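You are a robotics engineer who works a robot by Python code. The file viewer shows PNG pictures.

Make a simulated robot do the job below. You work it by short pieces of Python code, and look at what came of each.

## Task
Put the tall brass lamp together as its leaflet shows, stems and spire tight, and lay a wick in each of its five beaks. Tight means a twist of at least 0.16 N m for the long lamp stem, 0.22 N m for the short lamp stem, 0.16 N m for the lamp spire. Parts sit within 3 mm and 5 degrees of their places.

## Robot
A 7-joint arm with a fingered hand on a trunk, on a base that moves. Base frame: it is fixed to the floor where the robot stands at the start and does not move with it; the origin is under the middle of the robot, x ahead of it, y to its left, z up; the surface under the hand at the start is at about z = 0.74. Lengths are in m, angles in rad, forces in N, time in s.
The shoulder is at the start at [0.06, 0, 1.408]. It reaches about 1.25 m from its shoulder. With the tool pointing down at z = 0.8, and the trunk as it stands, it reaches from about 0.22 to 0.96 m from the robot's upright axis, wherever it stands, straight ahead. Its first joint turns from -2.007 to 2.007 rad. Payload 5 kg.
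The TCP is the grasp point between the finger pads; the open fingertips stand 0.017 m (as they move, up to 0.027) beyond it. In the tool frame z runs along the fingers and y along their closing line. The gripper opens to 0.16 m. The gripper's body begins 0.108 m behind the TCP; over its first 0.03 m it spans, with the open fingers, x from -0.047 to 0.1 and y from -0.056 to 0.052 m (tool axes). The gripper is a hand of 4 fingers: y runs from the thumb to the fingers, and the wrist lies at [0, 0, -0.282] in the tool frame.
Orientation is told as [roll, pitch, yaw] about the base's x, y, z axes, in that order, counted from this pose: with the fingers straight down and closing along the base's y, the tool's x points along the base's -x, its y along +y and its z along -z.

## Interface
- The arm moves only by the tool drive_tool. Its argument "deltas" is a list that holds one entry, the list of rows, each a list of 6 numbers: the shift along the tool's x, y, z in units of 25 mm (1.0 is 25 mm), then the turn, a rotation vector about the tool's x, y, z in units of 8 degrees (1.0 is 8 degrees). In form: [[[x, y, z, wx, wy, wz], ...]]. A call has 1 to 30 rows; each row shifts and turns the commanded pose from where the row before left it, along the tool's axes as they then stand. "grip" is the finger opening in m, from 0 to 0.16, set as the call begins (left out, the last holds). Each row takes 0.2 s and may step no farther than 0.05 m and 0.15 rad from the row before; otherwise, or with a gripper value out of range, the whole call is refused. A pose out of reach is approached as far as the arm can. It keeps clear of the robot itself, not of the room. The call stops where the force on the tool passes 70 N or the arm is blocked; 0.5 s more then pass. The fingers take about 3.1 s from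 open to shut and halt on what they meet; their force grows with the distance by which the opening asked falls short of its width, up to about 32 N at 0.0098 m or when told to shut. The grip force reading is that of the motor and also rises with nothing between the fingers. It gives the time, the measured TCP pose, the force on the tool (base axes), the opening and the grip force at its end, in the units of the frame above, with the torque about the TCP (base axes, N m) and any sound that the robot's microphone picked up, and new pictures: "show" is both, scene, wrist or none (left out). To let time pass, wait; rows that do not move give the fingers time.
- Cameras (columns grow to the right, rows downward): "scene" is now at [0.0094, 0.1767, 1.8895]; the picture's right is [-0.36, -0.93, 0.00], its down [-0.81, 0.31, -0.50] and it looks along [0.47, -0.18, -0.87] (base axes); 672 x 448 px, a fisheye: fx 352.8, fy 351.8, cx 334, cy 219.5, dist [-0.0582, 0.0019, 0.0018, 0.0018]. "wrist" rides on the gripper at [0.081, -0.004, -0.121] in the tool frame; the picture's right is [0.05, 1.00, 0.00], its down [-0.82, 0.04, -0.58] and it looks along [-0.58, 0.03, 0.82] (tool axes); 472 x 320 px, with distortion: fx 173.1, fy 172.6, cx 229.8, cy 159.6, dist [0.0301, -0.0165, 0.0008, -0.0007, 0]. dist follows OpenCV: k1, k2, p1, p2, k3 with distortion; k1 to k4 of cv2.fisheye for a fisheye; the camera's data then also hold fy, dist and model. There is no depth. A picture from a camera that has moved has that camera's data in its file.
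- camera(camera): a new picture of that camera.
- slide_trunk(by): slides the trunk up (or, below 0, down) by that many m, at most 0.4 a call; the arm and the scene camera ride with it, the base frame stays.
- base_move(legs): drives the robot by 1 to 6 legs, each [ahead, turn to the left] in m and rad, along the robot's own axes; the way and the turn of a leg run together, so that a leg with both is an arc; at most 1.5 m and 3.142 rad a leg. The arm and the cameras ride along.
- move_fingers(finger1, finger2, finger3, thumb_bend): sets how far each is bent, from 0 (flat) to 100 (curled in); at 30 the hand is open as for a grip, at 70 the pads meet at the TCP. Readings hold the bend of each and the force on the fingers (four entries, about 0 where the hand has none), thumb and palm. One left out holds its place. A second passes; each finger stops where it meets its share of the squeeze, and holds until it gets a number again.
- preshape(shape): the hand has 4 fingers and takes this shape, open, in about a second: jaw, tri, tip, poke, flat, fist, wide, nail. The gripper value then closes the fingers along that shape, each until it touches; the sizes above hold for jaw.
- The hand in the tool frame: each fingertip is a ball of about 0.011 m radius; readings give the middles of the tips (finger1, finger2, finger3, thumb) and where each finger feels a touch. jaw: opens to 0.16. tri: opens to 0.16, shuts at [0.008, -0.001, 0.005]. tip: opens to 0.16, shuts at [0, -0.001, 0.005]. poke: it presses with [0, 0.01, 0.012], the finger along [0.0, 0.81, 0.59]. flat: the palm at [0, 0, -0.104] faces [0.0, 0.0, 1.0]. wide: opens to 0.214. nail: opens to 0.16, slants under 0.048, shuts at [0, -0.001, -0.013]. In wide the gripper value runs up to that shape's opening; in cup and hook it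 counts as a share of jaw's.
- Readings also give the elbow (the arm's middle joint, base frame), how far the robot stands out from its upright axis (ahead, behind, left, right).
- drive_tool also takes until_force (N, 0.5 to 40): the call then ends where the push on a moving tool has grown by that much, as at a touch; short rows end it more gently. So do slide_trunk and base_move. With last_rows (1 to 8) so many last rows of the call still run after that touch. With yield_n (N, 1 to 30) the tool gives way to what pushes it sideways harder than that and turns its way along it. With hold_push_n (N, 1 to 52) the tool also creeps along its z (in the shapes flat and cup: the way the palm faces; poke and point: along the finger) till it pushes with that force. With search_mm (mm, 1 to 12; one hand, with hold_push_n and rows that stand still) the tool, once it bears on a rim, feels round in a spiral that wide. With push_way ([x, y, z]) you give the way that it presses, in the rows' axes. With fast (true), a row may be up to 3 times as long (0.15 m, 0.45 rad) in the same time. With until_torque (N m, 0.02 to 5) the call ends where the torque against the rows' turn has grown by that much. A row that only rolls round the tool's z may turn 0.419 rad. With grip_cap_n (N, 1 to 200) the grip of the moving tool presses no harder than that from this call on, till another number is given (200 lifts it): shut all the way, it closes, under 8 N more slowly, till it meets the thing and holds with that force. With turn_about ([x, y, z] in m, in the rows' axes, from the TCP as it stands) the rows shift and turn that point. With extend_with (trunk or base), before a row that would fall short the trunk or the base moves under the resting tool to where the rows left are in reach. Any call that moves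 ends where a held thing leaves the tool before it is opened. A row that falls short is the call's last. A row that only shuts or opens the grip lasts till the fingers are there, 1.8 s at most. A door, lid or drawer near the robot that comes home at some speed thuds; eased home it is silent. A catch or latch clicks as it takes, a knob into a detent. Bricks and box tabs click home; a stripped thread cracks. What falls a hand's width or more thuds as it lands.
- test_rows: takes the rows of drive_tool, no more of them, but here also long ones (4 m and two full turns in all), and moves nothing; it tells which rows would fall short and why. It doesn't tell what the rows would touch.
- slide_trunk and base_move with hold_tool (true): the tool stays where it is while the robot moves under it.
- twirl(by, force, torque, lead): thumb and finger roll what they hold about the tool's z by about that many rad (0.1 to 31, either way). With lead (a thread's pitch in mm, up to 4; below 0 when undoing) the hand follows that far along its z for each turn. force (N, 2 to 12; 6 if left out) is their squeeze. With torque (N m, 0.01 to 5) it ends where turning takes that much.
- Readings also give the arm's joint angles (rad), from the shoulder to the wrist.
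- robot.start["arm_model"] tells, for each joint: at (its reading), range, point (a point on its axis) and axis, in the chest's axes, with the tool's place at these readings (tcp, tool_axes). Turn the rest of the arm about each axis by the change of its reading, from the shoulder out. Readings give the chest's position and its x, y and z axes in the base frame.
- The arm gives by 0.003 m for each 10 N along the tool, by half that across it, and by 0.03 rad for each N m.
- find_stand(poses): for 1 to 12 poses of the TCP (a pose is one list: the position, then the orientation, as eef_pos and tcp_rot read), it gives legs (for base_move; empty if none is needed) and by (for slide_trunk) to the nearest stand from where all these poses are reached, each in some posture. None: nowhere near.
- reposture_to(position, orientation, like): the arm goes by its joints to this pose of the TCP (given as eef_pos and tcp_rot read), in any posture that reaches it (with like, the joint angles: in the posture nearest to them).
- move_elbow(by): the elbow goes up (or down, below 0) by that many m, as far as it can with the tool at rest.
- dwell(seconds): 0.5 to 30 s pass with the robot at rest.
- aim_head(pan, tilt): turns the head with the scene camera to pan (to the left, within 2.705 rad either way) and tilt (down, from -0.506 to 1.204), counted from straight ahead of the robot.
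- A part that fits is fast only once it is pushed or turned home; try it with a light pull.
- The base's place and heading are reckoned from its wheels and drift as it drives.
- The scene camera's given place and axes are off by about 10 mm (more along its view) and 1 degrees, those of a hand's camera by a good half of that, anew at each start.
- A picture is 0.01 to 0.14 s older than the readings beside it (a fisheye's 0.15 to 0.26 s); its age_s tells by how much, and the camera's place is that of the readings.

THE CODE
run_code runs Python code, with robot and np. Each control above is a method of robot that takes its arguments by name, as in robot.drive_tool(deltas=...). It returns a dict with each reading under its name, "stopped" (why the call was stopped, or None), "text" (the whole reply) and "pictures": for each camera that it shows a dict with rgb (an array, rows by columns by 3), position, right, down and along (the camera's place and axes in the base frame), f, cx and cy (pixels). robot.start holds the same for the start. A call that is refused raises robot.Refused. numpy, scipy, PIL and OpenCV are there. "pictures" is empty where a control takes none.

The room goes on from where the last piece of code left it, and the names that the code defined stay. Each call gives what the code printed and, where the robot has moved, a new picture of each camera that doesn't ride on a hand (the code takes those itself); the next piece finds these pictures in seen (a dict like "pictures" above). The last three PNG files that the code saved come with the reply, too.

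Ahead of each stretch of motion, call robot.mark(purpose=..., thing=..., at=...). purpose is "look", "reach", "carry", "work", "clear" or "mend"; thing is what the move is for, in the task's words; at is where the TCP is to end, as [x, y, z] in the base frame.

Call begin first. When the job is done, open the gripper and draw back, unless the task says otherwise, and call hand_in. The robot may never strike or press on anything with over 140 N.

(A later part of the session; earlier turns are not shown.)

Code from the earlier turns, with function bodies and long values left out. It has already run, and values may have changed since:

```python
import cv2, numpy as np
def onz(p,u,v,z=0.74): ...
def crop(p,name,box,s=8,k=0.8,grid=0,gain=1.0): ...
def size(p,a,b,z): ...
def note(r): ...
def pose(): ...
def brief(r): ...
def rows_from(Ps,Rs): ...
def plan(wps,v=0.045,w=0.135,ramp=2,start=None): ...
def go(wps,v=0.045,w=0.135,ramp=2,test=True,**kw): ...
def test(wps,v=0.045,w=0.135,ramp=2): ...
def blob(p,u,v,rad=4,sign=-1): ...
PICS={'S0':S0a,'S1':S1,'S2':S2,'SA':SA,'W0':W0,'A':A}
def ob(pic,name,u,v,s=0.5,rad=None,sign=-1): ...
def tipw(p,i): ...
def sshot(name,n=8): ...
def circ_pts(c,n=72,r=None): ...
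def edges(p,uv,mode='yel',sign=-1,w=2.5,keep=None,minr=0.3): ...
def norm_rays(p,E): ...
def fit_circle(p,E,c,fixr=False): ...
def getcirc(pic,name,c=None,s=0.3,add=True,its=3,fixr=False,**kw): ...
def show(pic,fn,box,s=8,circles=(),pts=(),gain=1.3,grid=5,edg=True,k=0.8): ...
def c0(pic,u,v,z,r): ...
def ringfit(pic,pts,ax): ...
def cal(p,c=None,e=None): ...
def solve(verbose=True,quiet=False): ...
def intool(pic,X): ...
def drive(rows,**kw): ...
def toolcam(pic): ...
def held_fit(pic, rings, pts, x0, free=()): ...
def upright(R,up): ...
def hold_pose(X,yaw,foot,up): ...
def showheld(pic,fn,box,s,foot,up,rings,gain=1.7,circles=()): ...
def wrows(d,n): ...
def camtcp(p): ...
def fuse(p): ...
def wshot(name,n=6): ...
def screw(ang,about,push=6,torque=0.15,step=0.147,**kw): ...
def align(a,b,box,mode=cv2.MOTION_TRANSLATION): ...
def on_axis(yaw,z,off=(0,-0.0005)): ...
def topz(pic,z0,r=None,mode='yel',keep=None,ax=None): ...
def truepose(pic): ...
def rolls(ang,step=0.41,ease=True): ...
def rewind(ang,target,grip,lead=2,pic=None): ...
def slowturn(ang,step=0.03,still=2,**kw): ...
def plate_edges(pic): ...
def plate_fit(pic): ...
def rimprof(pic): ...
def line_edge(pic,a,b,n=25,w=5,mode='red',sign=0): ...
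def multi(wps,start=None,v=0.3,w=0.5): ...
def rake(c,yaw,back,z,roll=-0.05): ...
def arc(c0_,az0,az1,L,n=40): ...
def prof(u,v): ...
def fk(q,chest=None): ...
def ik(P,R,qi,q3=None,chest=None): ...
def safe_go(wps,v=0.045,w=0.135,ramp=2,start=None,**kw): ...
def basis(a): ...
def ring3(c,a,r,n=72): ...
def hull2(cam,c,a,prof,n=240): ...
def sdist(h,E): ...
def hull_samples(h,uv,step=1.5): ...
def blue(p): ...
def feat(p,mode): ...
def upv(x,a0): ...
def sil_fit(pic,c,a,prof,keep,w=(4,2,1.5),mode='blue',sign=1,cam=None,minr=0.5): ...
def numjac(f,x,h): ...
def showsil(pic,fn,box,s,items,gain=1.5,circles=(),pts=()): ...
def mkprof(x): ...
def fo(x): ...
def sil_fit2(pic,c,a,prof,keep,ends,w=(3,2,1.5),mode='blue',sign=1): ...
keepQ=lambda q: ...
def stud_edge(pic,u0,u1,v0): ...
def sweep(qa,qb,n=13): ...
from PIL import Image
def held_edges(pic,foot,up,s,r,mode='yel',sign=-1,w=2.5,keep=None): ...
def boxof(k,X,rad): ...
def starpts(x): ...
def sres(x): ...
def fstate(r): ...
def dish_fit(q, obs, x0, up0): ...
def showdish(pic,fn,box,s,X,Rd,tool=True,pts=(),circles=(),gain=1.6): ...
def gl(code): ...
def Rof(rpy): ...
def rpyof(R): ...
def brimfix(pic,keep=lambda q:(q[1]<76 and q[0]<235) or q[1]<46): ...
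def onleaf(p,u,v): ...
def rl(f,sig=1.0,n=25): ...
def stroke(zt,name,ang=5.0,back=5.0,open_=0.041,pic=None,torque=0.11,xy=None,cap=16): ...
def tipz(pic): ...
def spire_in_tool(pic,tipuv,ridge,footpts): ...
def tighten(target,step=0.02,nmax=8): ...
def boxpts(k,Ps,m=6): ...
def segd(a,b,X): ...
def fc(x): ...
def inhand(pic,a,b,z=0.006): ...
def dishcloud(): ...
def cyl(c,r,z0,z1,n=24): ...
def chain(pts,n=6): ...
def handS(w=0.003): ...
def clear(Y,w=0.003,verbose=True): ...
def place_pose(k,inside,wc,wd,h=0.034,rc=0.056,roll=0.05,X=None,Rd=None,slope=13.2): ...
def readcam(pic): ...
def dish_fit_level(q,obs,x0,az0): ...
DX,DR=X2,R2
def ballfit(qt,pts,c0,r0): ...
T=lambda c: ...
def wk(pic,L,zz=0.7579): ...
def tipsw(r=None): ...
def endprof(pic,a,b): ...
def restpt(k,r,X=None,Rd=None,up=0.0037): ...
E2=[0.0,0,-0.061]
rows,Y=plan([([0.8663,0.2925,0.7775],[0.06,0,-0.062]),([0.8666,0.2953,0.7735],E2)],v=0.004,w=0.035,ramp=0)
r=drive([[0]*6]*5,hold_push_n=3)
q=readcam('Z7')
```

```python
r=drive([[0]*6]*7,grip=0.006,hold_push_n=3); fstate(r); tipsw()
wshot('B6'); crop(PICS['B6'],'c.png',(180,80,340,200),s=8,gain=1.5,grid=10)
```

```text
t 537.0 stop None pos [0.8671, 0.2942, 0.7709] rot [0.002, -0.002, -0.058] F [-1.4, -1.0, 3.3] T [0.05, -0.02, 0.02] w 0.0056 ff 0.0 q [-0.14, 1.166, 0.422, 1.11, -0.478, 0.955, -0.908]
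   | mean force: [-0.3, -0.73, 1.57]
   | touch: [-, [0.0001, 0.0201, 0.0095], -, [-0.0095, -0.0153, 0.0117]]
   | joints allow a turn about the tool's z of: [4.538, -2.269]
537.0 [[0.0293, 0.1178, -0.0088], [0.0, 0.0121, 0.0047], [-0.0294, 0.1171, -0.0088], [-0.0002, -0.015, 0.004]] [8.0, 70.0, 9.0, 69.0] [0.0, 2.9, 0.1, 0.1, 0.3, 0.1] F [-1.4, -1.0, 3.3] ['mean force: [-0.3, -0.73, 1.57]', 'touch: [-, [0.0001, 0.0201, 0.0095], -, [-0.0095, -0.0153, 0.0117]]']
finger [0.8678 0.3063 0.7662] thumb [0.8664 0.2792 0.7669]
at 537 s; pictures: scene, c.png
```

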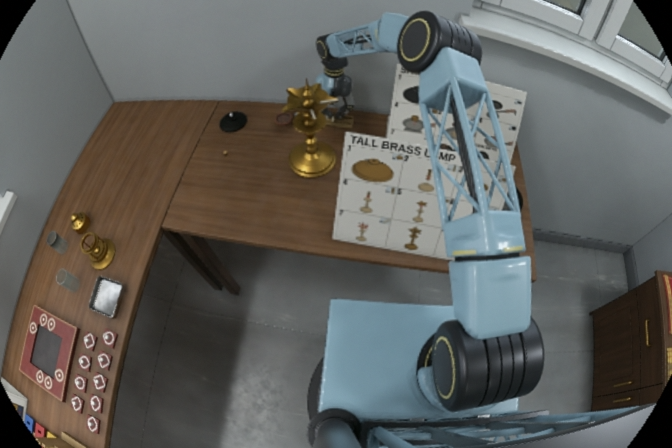

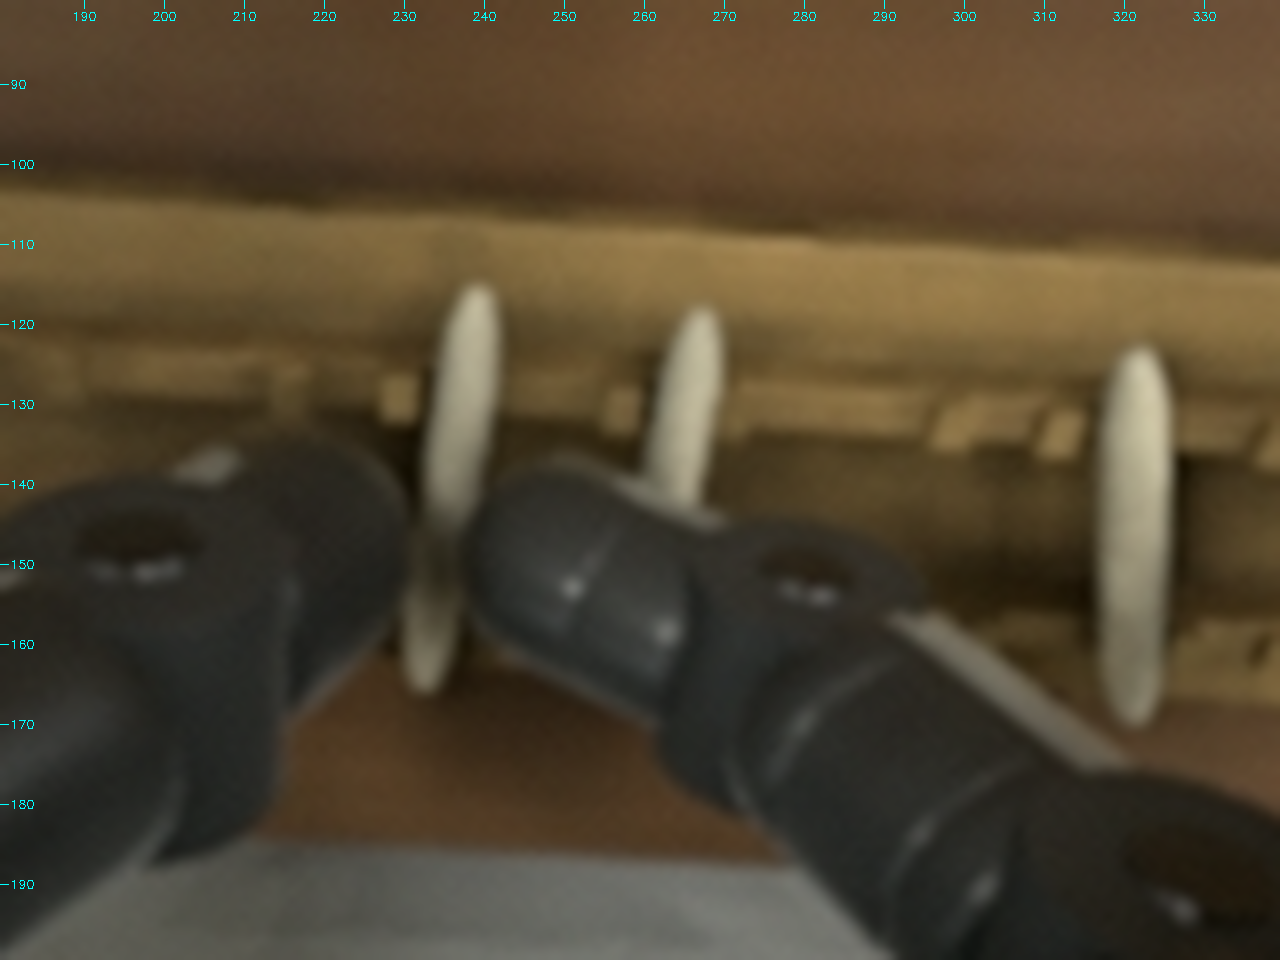

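```python
r=drive(wrows([-0.0006,0.0003,0],1)+[[0]*6]*6,grip=0.0,grip_cap_n=3,hold_push_n=4); fstate(r); tipsw()
wshot('B7'); crop(PICS['B7'],'b.png',(180,80,340,200),s=8,gain=1.5,grid=10)
robot.mark(purpose="carry",thing="wick",at=[0.8665,0.293,0.778])
r=drive(wrows([0,-0.001,0.008],3)); fstate(r); tipsw()
wshot('B8'); crop(PICS['B8'],'c.png',(180,80,340,200),s=8,gain=1.5,grid=10)
```

```text
t 539.2 stop None pos [0.867, 0.2952, 0.7697] rot [0.0, -0.004, -0.058] F [1.0, -0.3, 4.0] T [0.0, -0.01, 0.01] w 0.001 ff 2.9 q [-0.141, 1.166, 0.421, 1.114, -0.478, 0.951, -0.904]
   | mean force: [0.06, -0.73, 3.67]
   | touch: [-, [-0.0002, 0.0076, 0.0089], -, [0.0002, -0.0029, 0.01]]
   | joints allow a turn about the tool's z of: [4.538, -2.269]
539.2 [[0.0299, 0.1108, -0.0038], [0.0003, 0.0091, 0.0048], [-0.0296, 0.1099, -0.0041], [0.0008, -0.0129, 0.0038]] [14.0, 71.0, 14.0, 70.0] [0.0, 4.6, 0.1, 0.0, 3.1, 0.0] F [1.0, -0.3, 4.0] ['mean force: [0.06, -0.73, 3.67]', 'touch: [-, [-0.0002, 0.0076, 0.0089], -, [0.0002, -0.0029, 0.01]]']
finger [0.8672 0.3043 0.7649] thumb [0.8655 0.2824 0.7659]
t 540.0 stop None pos [0.8659, 0.2938, 0.7756] rot [0.0, -0.002, -0.058] F [0.1, -0.4, 0.2] T [0.01, 0.0, 0.0] w 0.001 ff 2.9 q [-0.138, 1.157, 0.422, 1.115, -0.476, 0.956, -0.906]
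   | touch: [-, [0.0002, 0.0025, 0.0101], -, [-0.0003, -0.0024, 0.0105]]
   | joints allow a turn about the tool's z of: [4.538, -2.269]
540.0 [[0.0299, 0.1108, -0.0038], [-0.0001, 0.01, 0.0057], [-0.0296, 0.1099, -0.0041], [-0.0002, -0.0117, 0.0044]] [14.0, 70.0, 14.0, 70.0] [0.0, 1.4, 0.0, 0.0, 1.3, 0.0] F [0.1, -0.4, 0.2] ['touch: [-, [0.0002, 0.0025, 0.0101], -, [-0.0003, -0.0024, 0.0105]]']
finger [0.8666 0.3038 0.7699] thumb [0.8654 0.2821 0.7712]
at 540 s; pictures: scene, b.png, c.png
```

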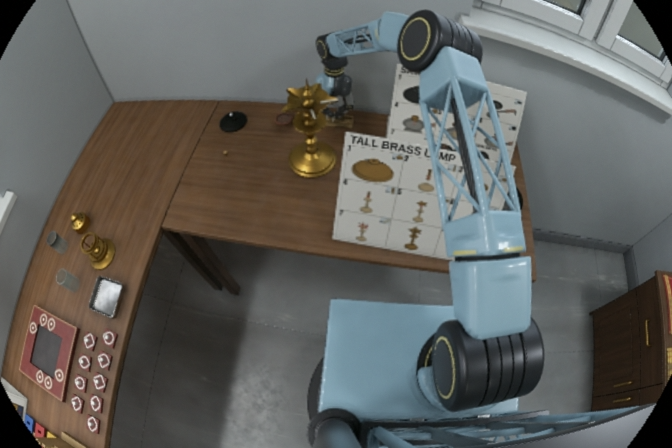

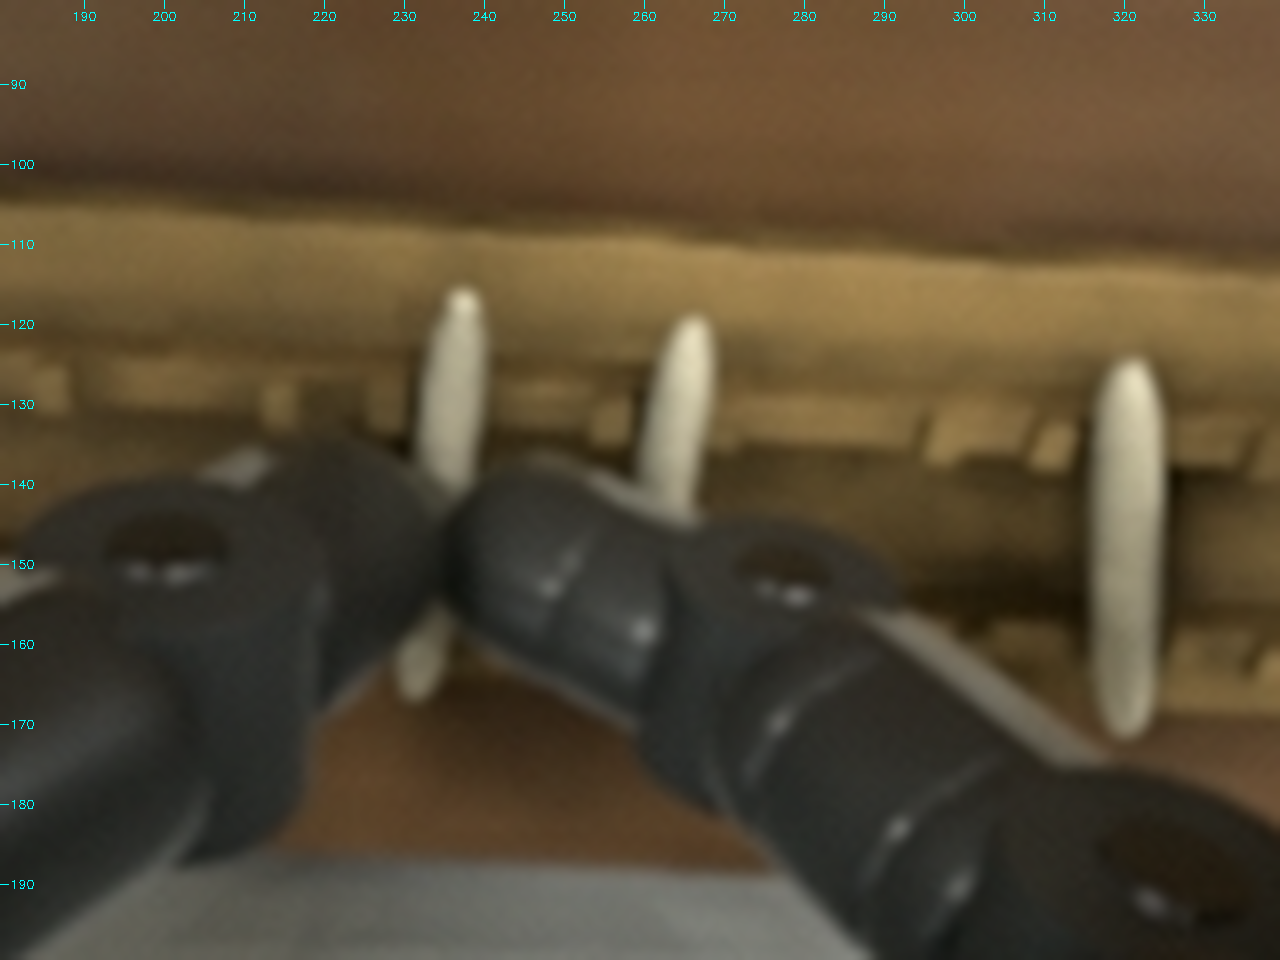

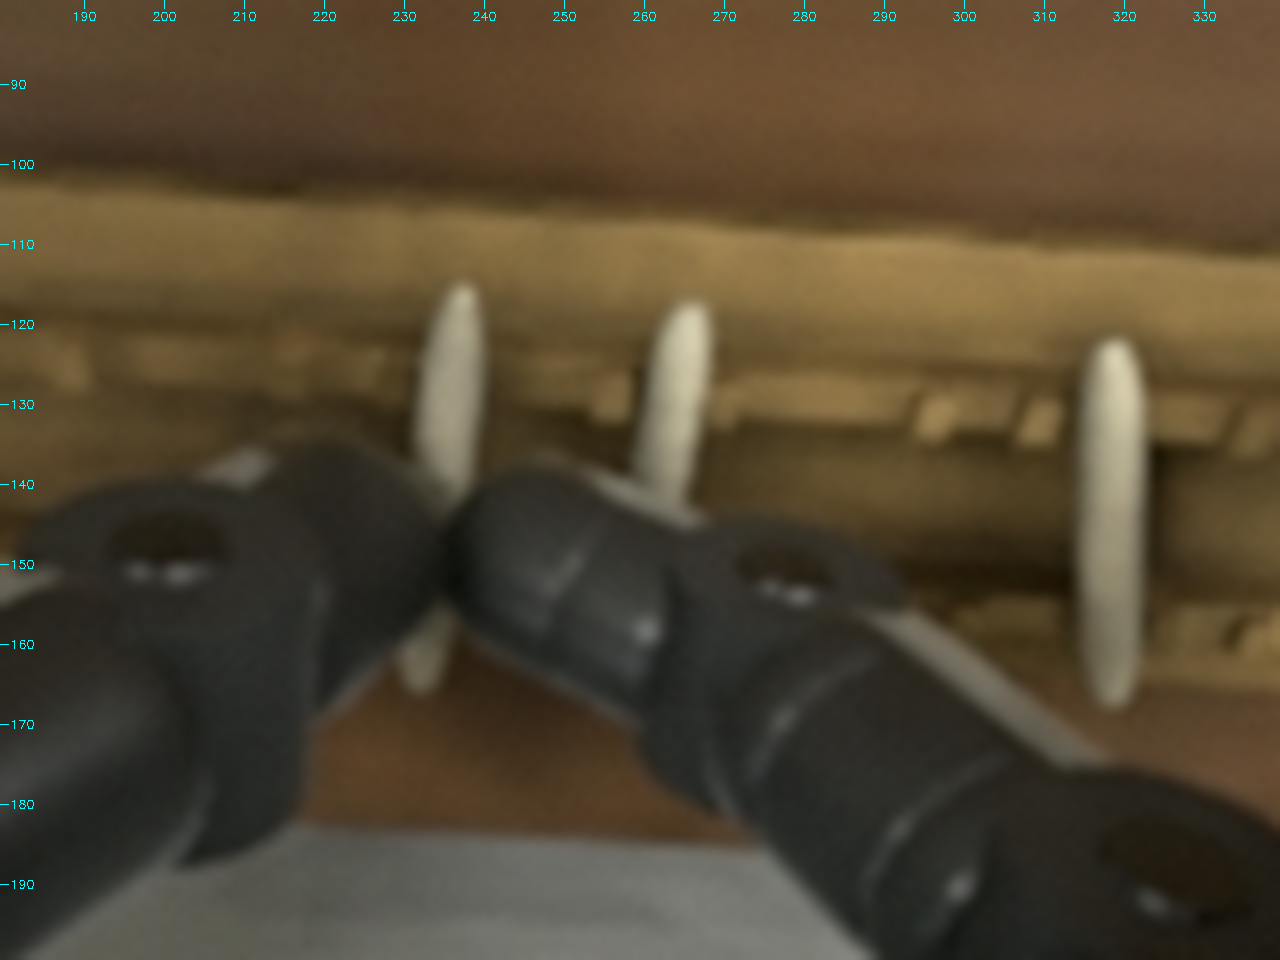

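```python
robot.mark(purpose="carry",thing="wick",at=[0.8635,0.240,0.780])
r=safe_go([([0.8657,0.289,0.7805],[0.0,0,-0.058]),([0.8635,0.240,0.7795],[0.06,0,-0.058])],v=0.012,ramp=1); fstate(r)
wshot('B9')
r=note(robot.dwell(seconds=1.5)); fstate(r); wshot('B10')
A=[crop(PICS[n],'c.png',(220,108,252,174),s=14,gain=1.7,grid=5) for n in('B7','B8','B9','B10')]; Image.fromarray(np.hstack(A)).save('c.png')
for n in('B7','B8','B9','B10'): print(n,endprof(n,(237.8,111.5),(237.1,119)),endprof(n,(232.3,163),(231.7,171)))
crop(PICS['B10'],'b.png',(180,80,340,200),s=8,gain=1.5,grid=10);
```

```text
t 541.6 stop None pos [0.864, 0.24, 0.7817] rot [0.06, 0.002, -0.059] F [-0.9, -0.1, -0.1] T [0.0, -0.04, -0.02] w 0.0006 ff 3.6 q [-0.026, 1.114, 0.454, 1.222, -0.452, 0.887, -0.981]
   | touch: [-, [-0.0005, 0.0025, 0.0107], -, [0.0001, -0.0022, 0.0104]]
   | joints allow a turn about the tool's z of: [4.712, -2.269]
541.6 [[0.0299, 0.1108, -0.0038], [0.0007, 0.0098, 0.0056], [-0.0296, 0.1099, -0.0041], [-0.0002, -0.0117, 0.0044]] [14.0, 70.0, 14.0, 70.0] [0.0, 1.6, 0.1, 0.0, 1.6, 0.0] F [-0.9, -0.1, -0.1] ['touch: [-, [-0.0005, 0.0025, 0.0107], -, [0.0001, -0.0022, 0.0104]]']
543.1 [[0.0299, 0.1108, -0.0038], [-0.0003, 0.0086, 0.0062], [-0.0296, 0.1099, -0.0041], [-0.0002, -0.0117, 0.0044]] [14.0, 71.0, 14.0, 70.0] [0.0, 1.3, 0.0, 0.0, 1.3, 0.1] F [-0.8, -0.1, 0.3] ['mean force: [0.11, -0.14, 0.16]', 'touch: [-, [0.0003, 0.0019, 0.0104], -, [-0.0001, -0.0025, 0.0095]]']
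B7 115.87 166.58
B8 115.53 165.65
B9 115.91 165.69
B10 115.91 165.33
at 543 s; pictures: scene, c.png, b.png
```

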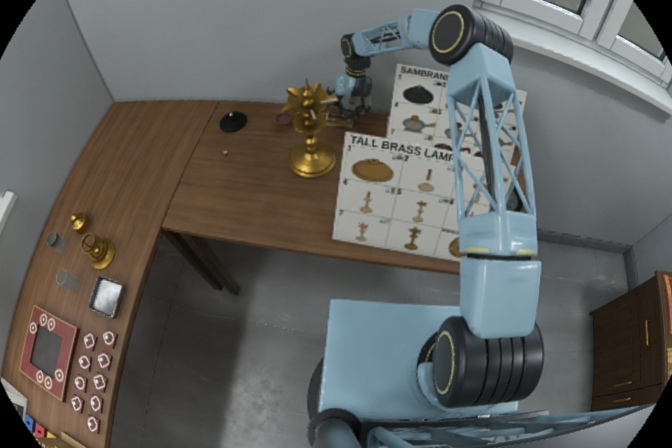

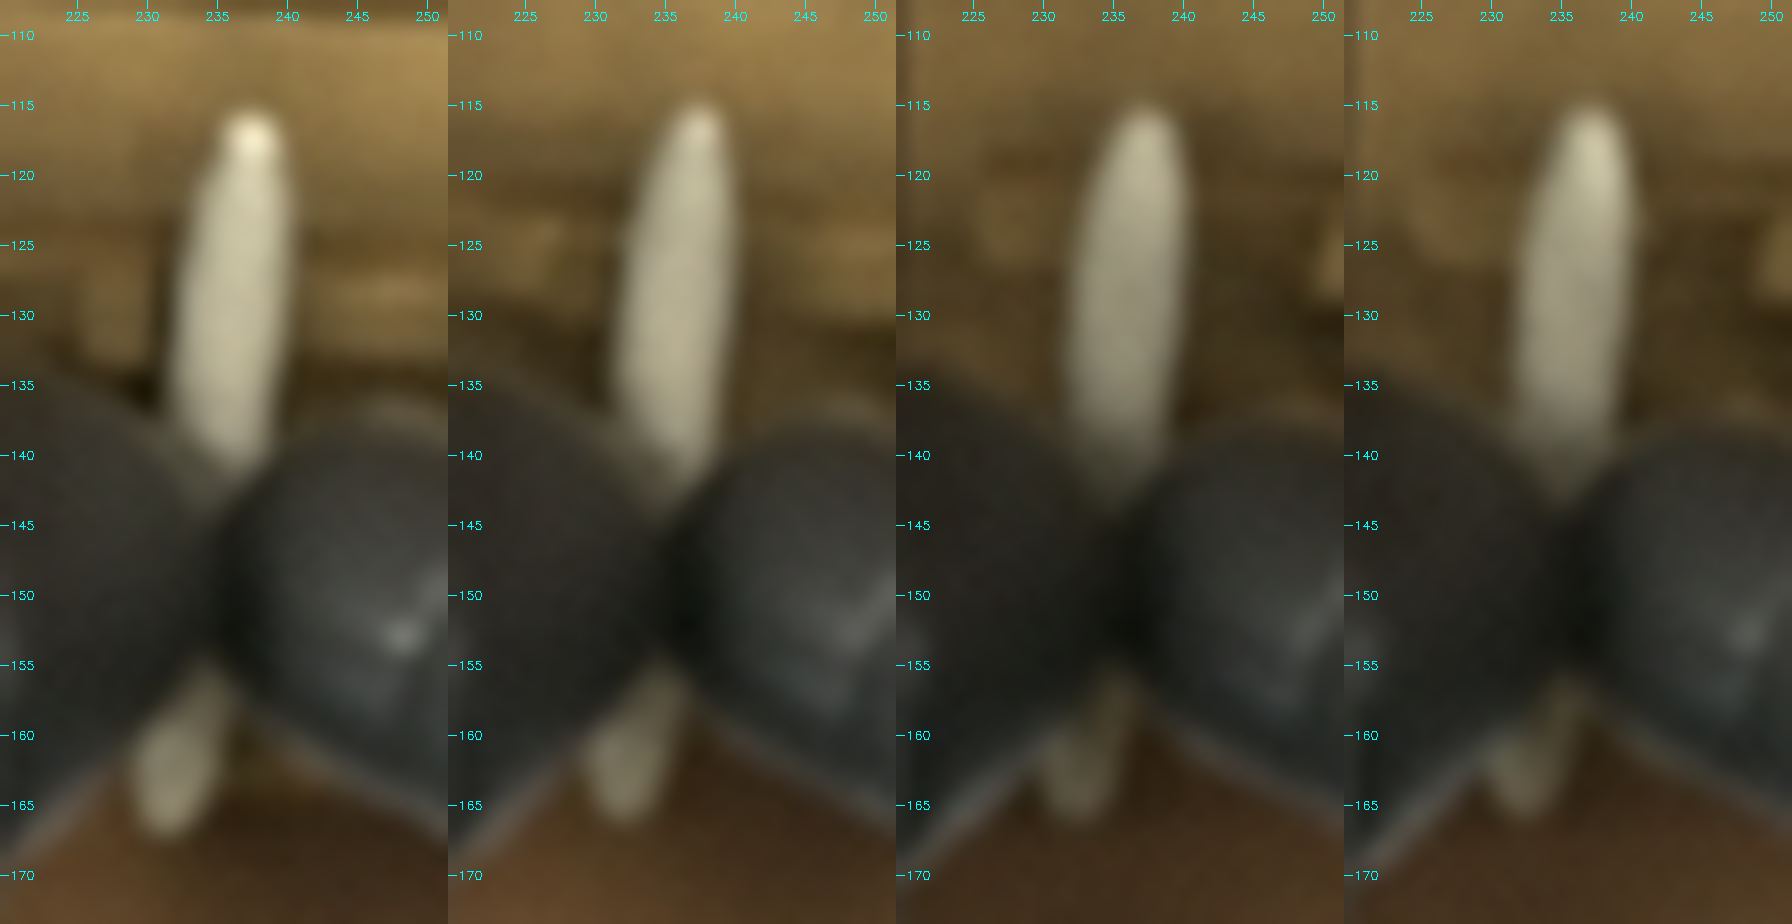

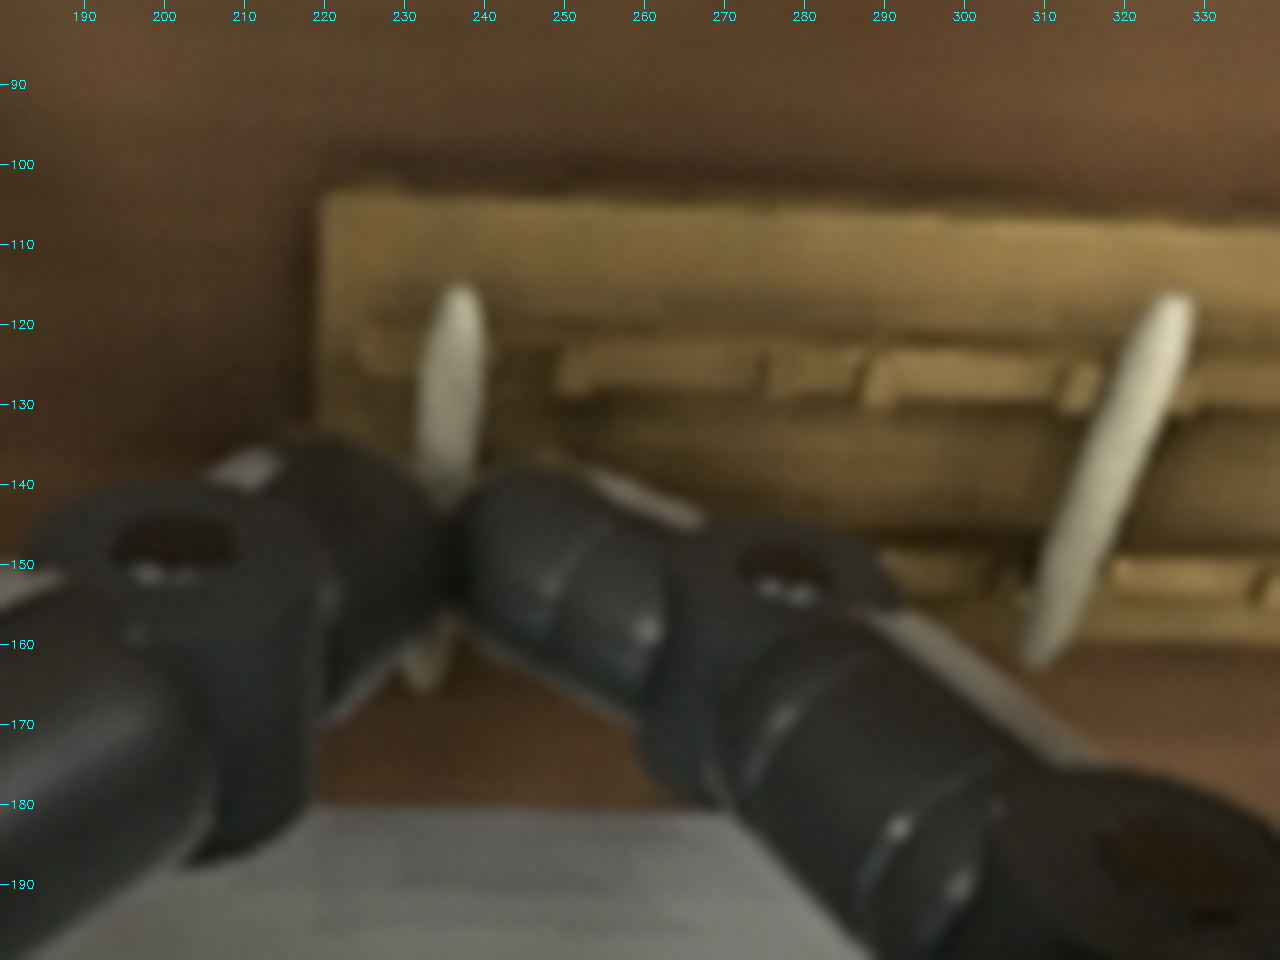

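```python
r=note(robot.dwell(seconds=2.5)); fstate(r); print(r['width'],r['finger_force']); wshot('B11')
A=[crop(PICS[n],'c.png',(220,108,252,174),s=14,gain=1.7,grid=5) for n in('B9','B10','B11')]; Image.fromarray(np.hstack(A)).save('c.png')
for n in('B9','B10','B11'): print(n,endprof(n,(237.8,111.5),(237.1,119)),endprof(n,(232.3,163),(231.7,171)))
```

```text
545.6 [[0.0299, 0.1108, -0.0038], [-0.0003, 0.0086, 0.0062], [-0.0296, 0.1099, -0.0041], [-0.0002, -0.0117, 0.0044]] [14.0, 71.0, 14.0, 70.0] [0.0, 1.6, 0.1, 0.0, 1.4, 0.0] F [0.6, 0.5, 0.2] ['mean force: [-0.07, -0.2, 0.07]', 'touch: [-, [-0.0005, 0.0008, 0.0116], -, [0.0005, -0.0023, 0.01]]']
0.0001 3.0
B9 115.91 165.69
B10 115.91 165.33
B11 115.65 165.29
at 546 s; pictures: scene, c.png
```

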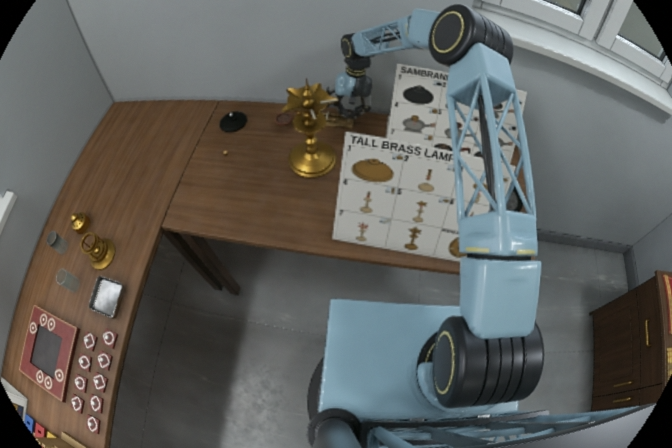

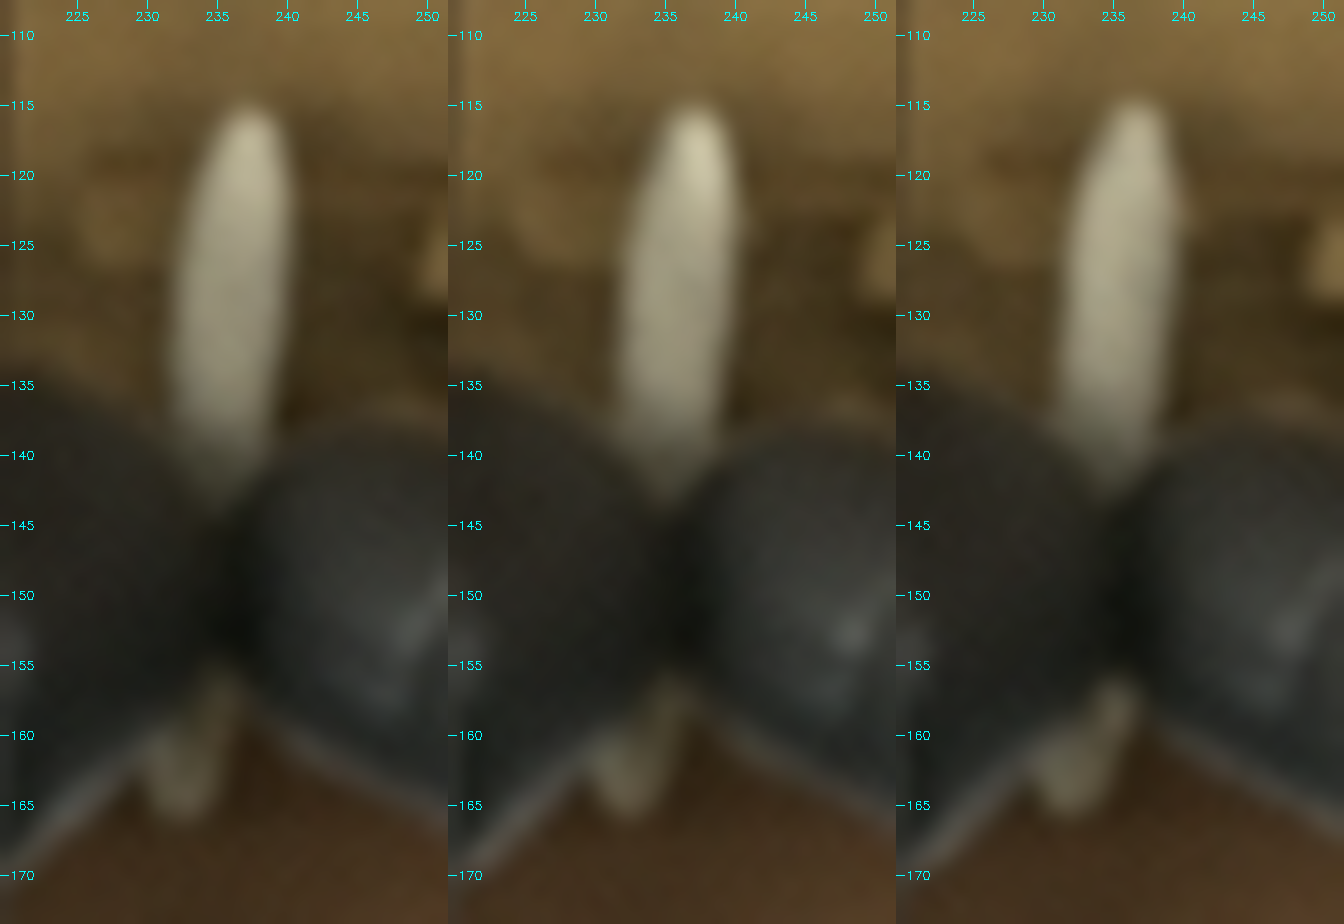

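```python
q=readcam('B11')
pg=onz(q,251.5,127.3,0.759); en=onz(q,224.3,123,0.7545); print('peg2',pg,'rail end',en)
wc,wd=inhand('B11',(236.6,114.5),(231.6,165.9),z=0.0125)
P,R=pose(); print('wick',P+R@wc)
yw=pg[1]-0.0112-0.0060-0.0008; xm=pg[0]+0.0137-0.0011
E2=[0.12,0,-0.059]; R2_=Rof(E2)
P2=np.array([xm,yw,0.7579])-R2_@np.array([0,wc[1],wc[2]]); print(P2)
```

```text
peg2 [0.853  0.2566 0.759 ] rail end [0.8505 0.2332 0.7545]
ends [ 0.0265 -0.0006  0.0125] [-0.0234 -0.001   0.0125] len 0.0499 centre [ 0.0015 -0.0008  0.0125] yaw 0.5
wick [0.8624 0.2403 0.769 ]
[0.8655 0.2379 0.7704]
at 546 s; pictures: none, as the robot has not moved
```

```python
robot.mark(purpose="mend",thing="wick",at=[0.8655,0.2379,0.765])
rows,Y=plan([(P2+[0,0,0.001],E2)],v=0.004,w=0.03,ramp=0); print(len(rows))
r=drive(rows); fstate(r); tipsw()
wshot('B12'); crop(PICS['B12'],'b.png',(190,90,300,190),s=8,gain=1.6,grid=10);
```

```text
3
t 546.5 stop None pos [0.8651, 0.2383, 0.7708] rot [0.122, -0.002, -0.058] F [0.0, -0.8, 1.8] T [0.01, 0.04, 0.03] w 0.0001 ff 2.8 q [0.016, 1.127, 0.485, 1.239, -0.435, 0.838, -1.018]
   | touch: [-, [-0.0002, 0.0017, 0.011], -, [0.0, -0.0029, 0.0099]]
   | joints allow a turn about the tool's z of: [4.712, -2.269]
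546.5 [[0.0299, 0.1108, -0.0038], [-0.0003, 0.0086, 0.0062], [-0.0296, 0.1099, -0.0041], [-0.0002, -0.0117, 0.0044]] [14.0, 71.0, 14.0, 70.0] [0.1, 2.3, 0.1, 0.1, 3.2, 0.0] F [0.0, -0.8, 1.8] ['touch: [-, [-0.0002, 0.0017, 0.011], -, [0.0, -0.0029, 0.0099]]']
finger [0.8659 0.2476 0.7657] thumb [0.8647 0.2272 0.765 ]
at 547 s; pictures: scene, b.png
```

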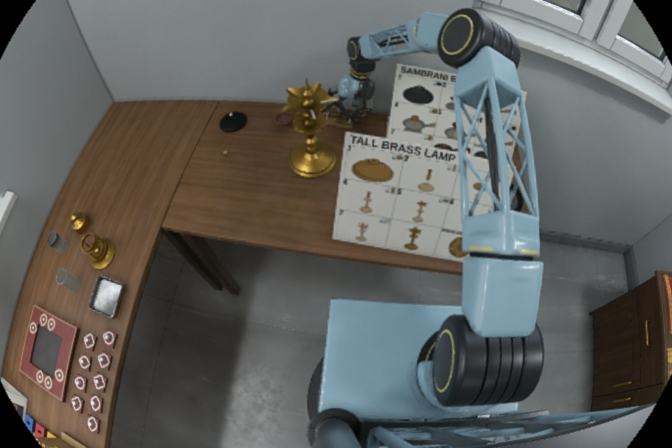

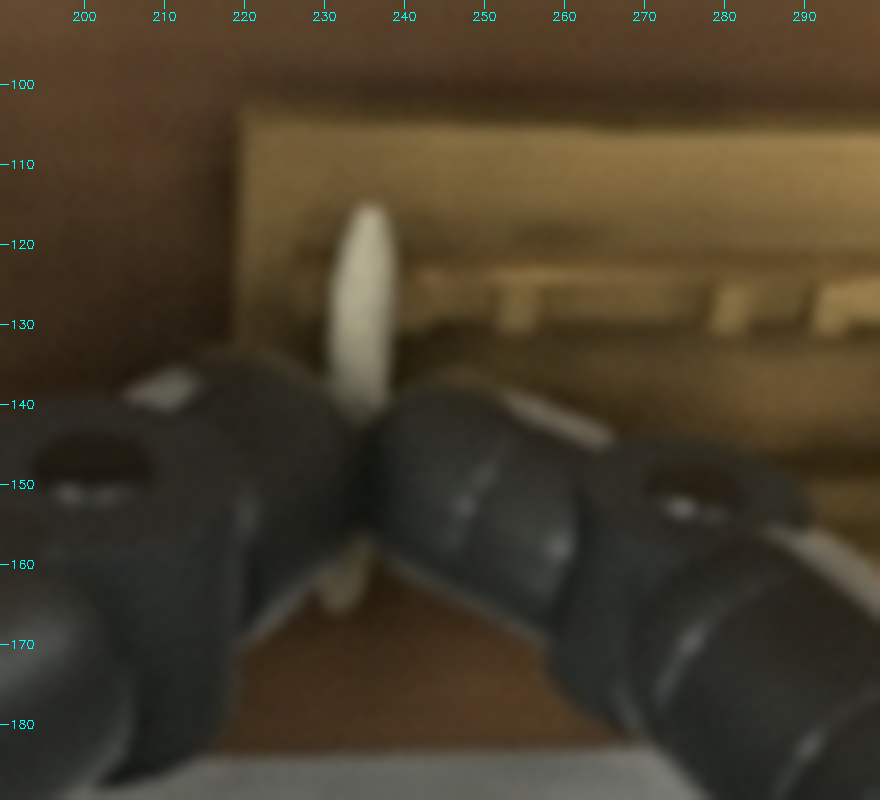

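```python
r=drive([[0]*6]*2+wrows([-0.0005,0,-0.0058],4),grip=0.009,until_force=3); fstate(r); tipsw()
wshot('B13'); crop(PICS['B13'],'b.png',(190,90,300,190),s=8,gain=1.6,grid=10);
```

```text
t 549.0 stop None pos [0.8645, 0.2384, 0.7651] rot [0.122, -0.002, -0.058] F [-1.3, 0.8, 0.1] T [-0.02, 0.01, 0.01] w 0.0086 ff 0.2 q [0.014, 1.133, 0.483, 1.239, -0.435, 0.831, -1.018]
   | joints allow a turn about the tool's z of: [4.712, -2.269]
549.0 [[0.0307, 0.1238, -0.0136], [-0.0004, 0.015, 0.0079], [-0.0298, 0.1239, -0.015], [-0.0005, -0.0162, 0.0046]] [2.0, 67.0, 2.0, 67.0] [0.0, 0.2, 0.1, 0.0, 0.0, 0.0] F [-1.3, 0.8, 0.1] []
finger [0.8658 0.2542 0.7591] thumb [0.8641 0.2229 0.7586]
at 549 s; pictures: scene, b.png
```

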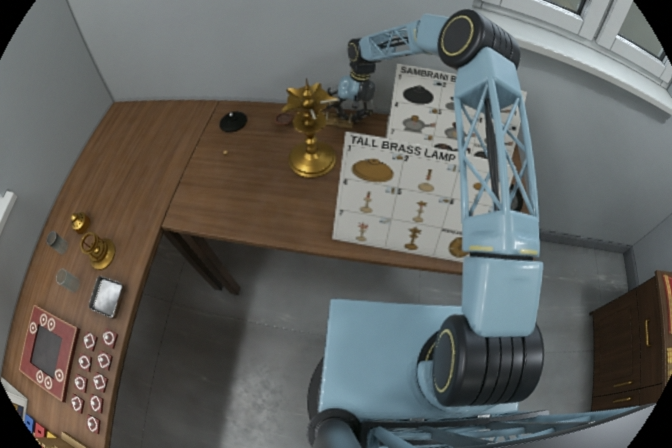

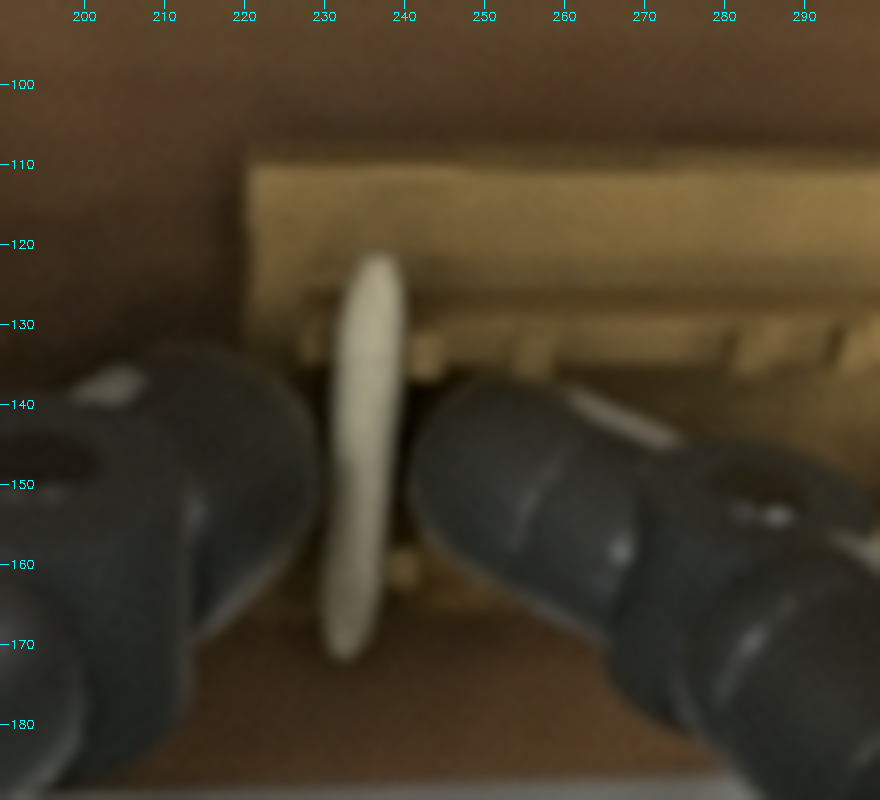

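```python
robot.mark(purpose="reach",thing="wick",at=[0.8645,0.2384,0.765])
r=drive([[0]*6]*6,grip=0.0,grip_cap_n=3); fstate(r); tipsw()
robot.mark(purpose="carry",thing="wick",at=[0.657,0.389,1.012])
r=drive(wrows([0,0,0.005],1)+wrows([0,0,0.02],2)); fstate(r)
wshot('B14'); crop(PICS['B14'],'b.png',(190,90,300,190),s=8,gain=1.6,grid=10);
```

```text
t 550.6 stop None pos [0.8663, 0.2384, 0.766] rot [0.12, -0.002, -0.058] F [0.3, -0.1, 0.5] T [-0.03, 0.02, -0.02] w 0.0009 ff 3.1 q [0.014, 1.133, 0.482, 1.239, -0.435, 0.831, -1.018]
   | mean force: [-0.06, 0.0, 0.52]
   | touch: [-, [0.0001, 0.0027, 0.0072], -, [0.0007, -0.005, 0.0088]]
   | joints allow a turn about the tool's z of: [4.712, -2.269]
550.6 [[0.0305, 0.1113, -0.0041], [-0.0003, 0.0107, 0.0071], [-0.0311, 0.1121, -0.0045], [0.0002, -0.0135, 0.0037]] [12.0, 69.0, 13.0, 70.0] [0.0, 3.1, 0.1, 0.1, 4.0, 0.0] F [0.3, -0.1, 0.5] ['mean force: [-0.06, 0.0, 0.52]', 'touch: [-, [0.0001, 0.0027, 0.0072], -, [0.0007, -0.005, 0.0088]]']
finger [0.8673 0.2498 0.7602] thumb [0.8654 0.2255 0.7607]
t 551.7 stop None pos [0.8655, 0.2384, 0.7898] rot [0.122, -0.002, -0.058] F [-0.6, -0.9, 0.1] T [0.0, 0.01, 0.03] w 0.0008 ff 2.8 q [0.021, 1.103, 0.49, 1.246, -0.426, 0.853, -1.019]
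   | touch: [-, [0.0002, 0.0019, 0.0061], -, [-0.0001, -0.0032, 0.0062]]
   | joints allow a turn about the tool's z of: [4.712, -2.269]
551.7 [[0.03, 0.1113, -0.0029], [-0.0003, 0.0107, 0.0071], [-0.0296, 0.1104, -0.0034], [0.0002, -0.0135, 0.0037]] [12.0, 69.0, 14.0, 70.0] [0.0, 3.1, 0.0, 0.0, 3.1, 0.0] F [-0.6, -0.9, 0.1] ['touch: [-, [0.0002, 0.0019, 0.0061], -, [-0.0001, -0.0032, 0.0062]]']
at 552 s; pictures: scene, b.png
```

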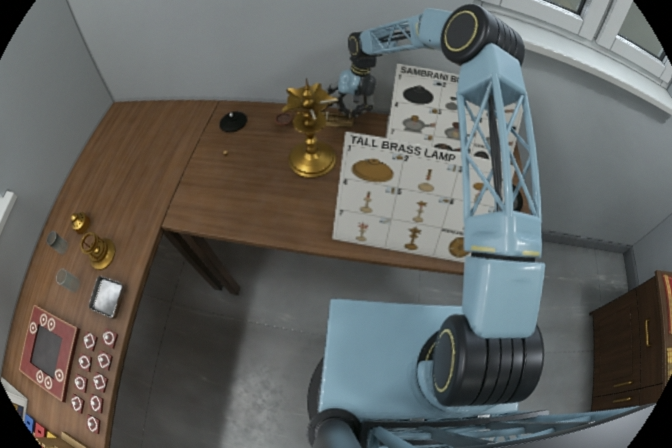

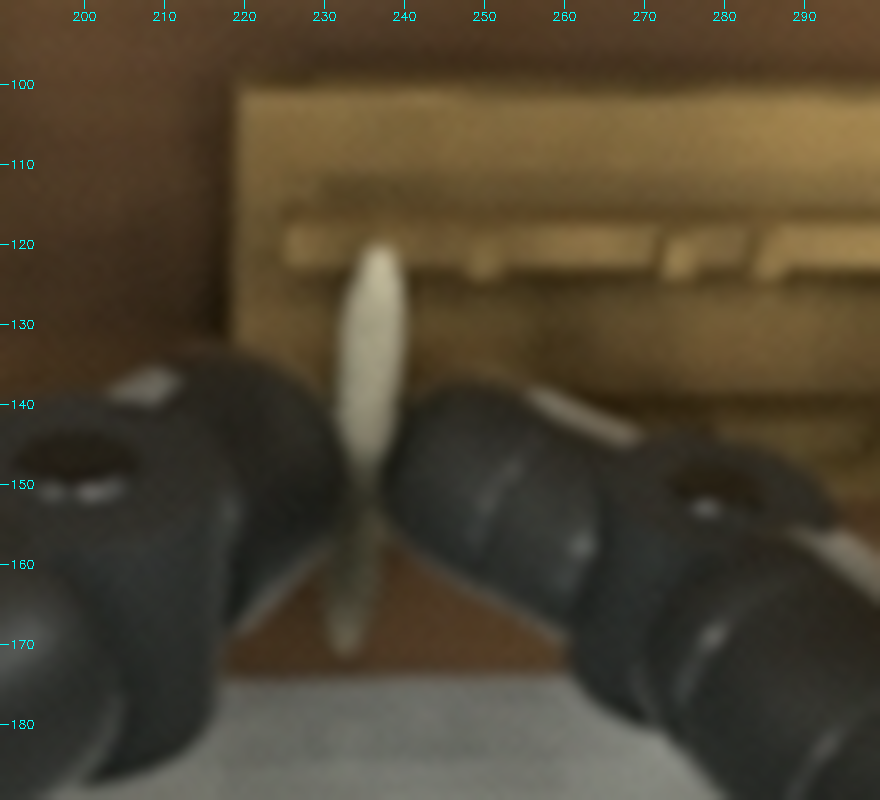

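```python
wc,wd=inhand('B14',(237.1,119.9),(232.4,171.6),z=0.0064)
def hfor(wc): return 0.0345-(wc[2]-0.006)
P2_,E2_=place_pose(2,False,wc,wd,rc=0.0563,h=hfor(wc),roll=0.03); print(P2_,E2_)
wps=[([0.86,0.238,0.90],[0.09,0.0,-0.07]),([0.835,0.245,1.04],[0.06,0.05,-0.2]),([0.77,0.29,1.11],[0.05,0.12,-0.45]),([0.685,0.365,1.112],[0.035,0.2,-0.78]),(P2_+[-0.002,0.003,0.055],E2_),(P2_+[0,0,0.02],E2_)]
rows,Y=plan(wps,v=0.035,w=0.125); print(len(rows)); b=clear(Y)
if min(v[0] for v in b.values())>0.015:
    robot.mark(purpose="carry",thing="wick",at=list(map(float,P2_)))
    r=safe_go(wps,v=0.035,w=0.125); fstate(r)
    wshot('C1'); crop(PICS['C1'],'a.png',(0,0,472,320),s=3,gain=1.3,grid=20); showdish('C1','c.png',(170,105,295,245),8,DX,DR,tool=False,gain=1.4)
```

```text
ends [ 0.0246 -0.0002  0.0064] [-0.0253 -0.0001  0.0064] len 0.0499 centre [-0.0003 -0.0001  0.0064] yaw -0.1
[0.6559 0.3881 1.0117] [ 0.0296  0.2304 -0.8956]
19
{'dish': (0.0229, 18, [0.0, 0.012, 0.007]), 'spire': (0.0288, 15, [0.0, -0.014, 0.004]), 'plate': (0.0573, 18, [0.0, 0.012, 0.007]), 'wall': (0.0332, 0, [-0.04, 0.042, -0.114]), 'samb': (0.052, 0, [-0.02, -0.046, -0.24]), 'cup': (0.0777, 0, [0.03, 0.125, -0.014])}
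t 556.0 stop None pos [0.6568, 0.39, 1.0317] rot [0.028, 0.229, -0.895] F [-0.7, 0.8, -0.2] T [0.0, -0.01, 0.03] w 0.0008 ff 2.8 q [-0.161, 0.614, 0.473, 1.587, -0.042, 0.993, -0.093]
   | touch: [-, [0.0, 0.003, 0.0079], -, [-0.0005, -0.0026, 0.0068]]
   | joints allow a turn about the tool's z of: [3.665, -3.665]
556.0 [[0.03, 0.1113, -0.0029], [-0.0003, 0.0107, 0.0071], [-0.0296, 0.1104, -0.0034], [0.0002, -0.0135, 0.0037]] [12.0, 69.0, 14.0, 70.0] [0.0, 3.2, 0.1, 0.0, 3.0, 0.0] F [-0.7, 0.8, -0.2] ['touch: [-, [0.0, 0.003, 0.0079], -, [-0.0005, -0.0026, 0.0068]]']
at 556 s; pictures: scene, a.png, c.png
```

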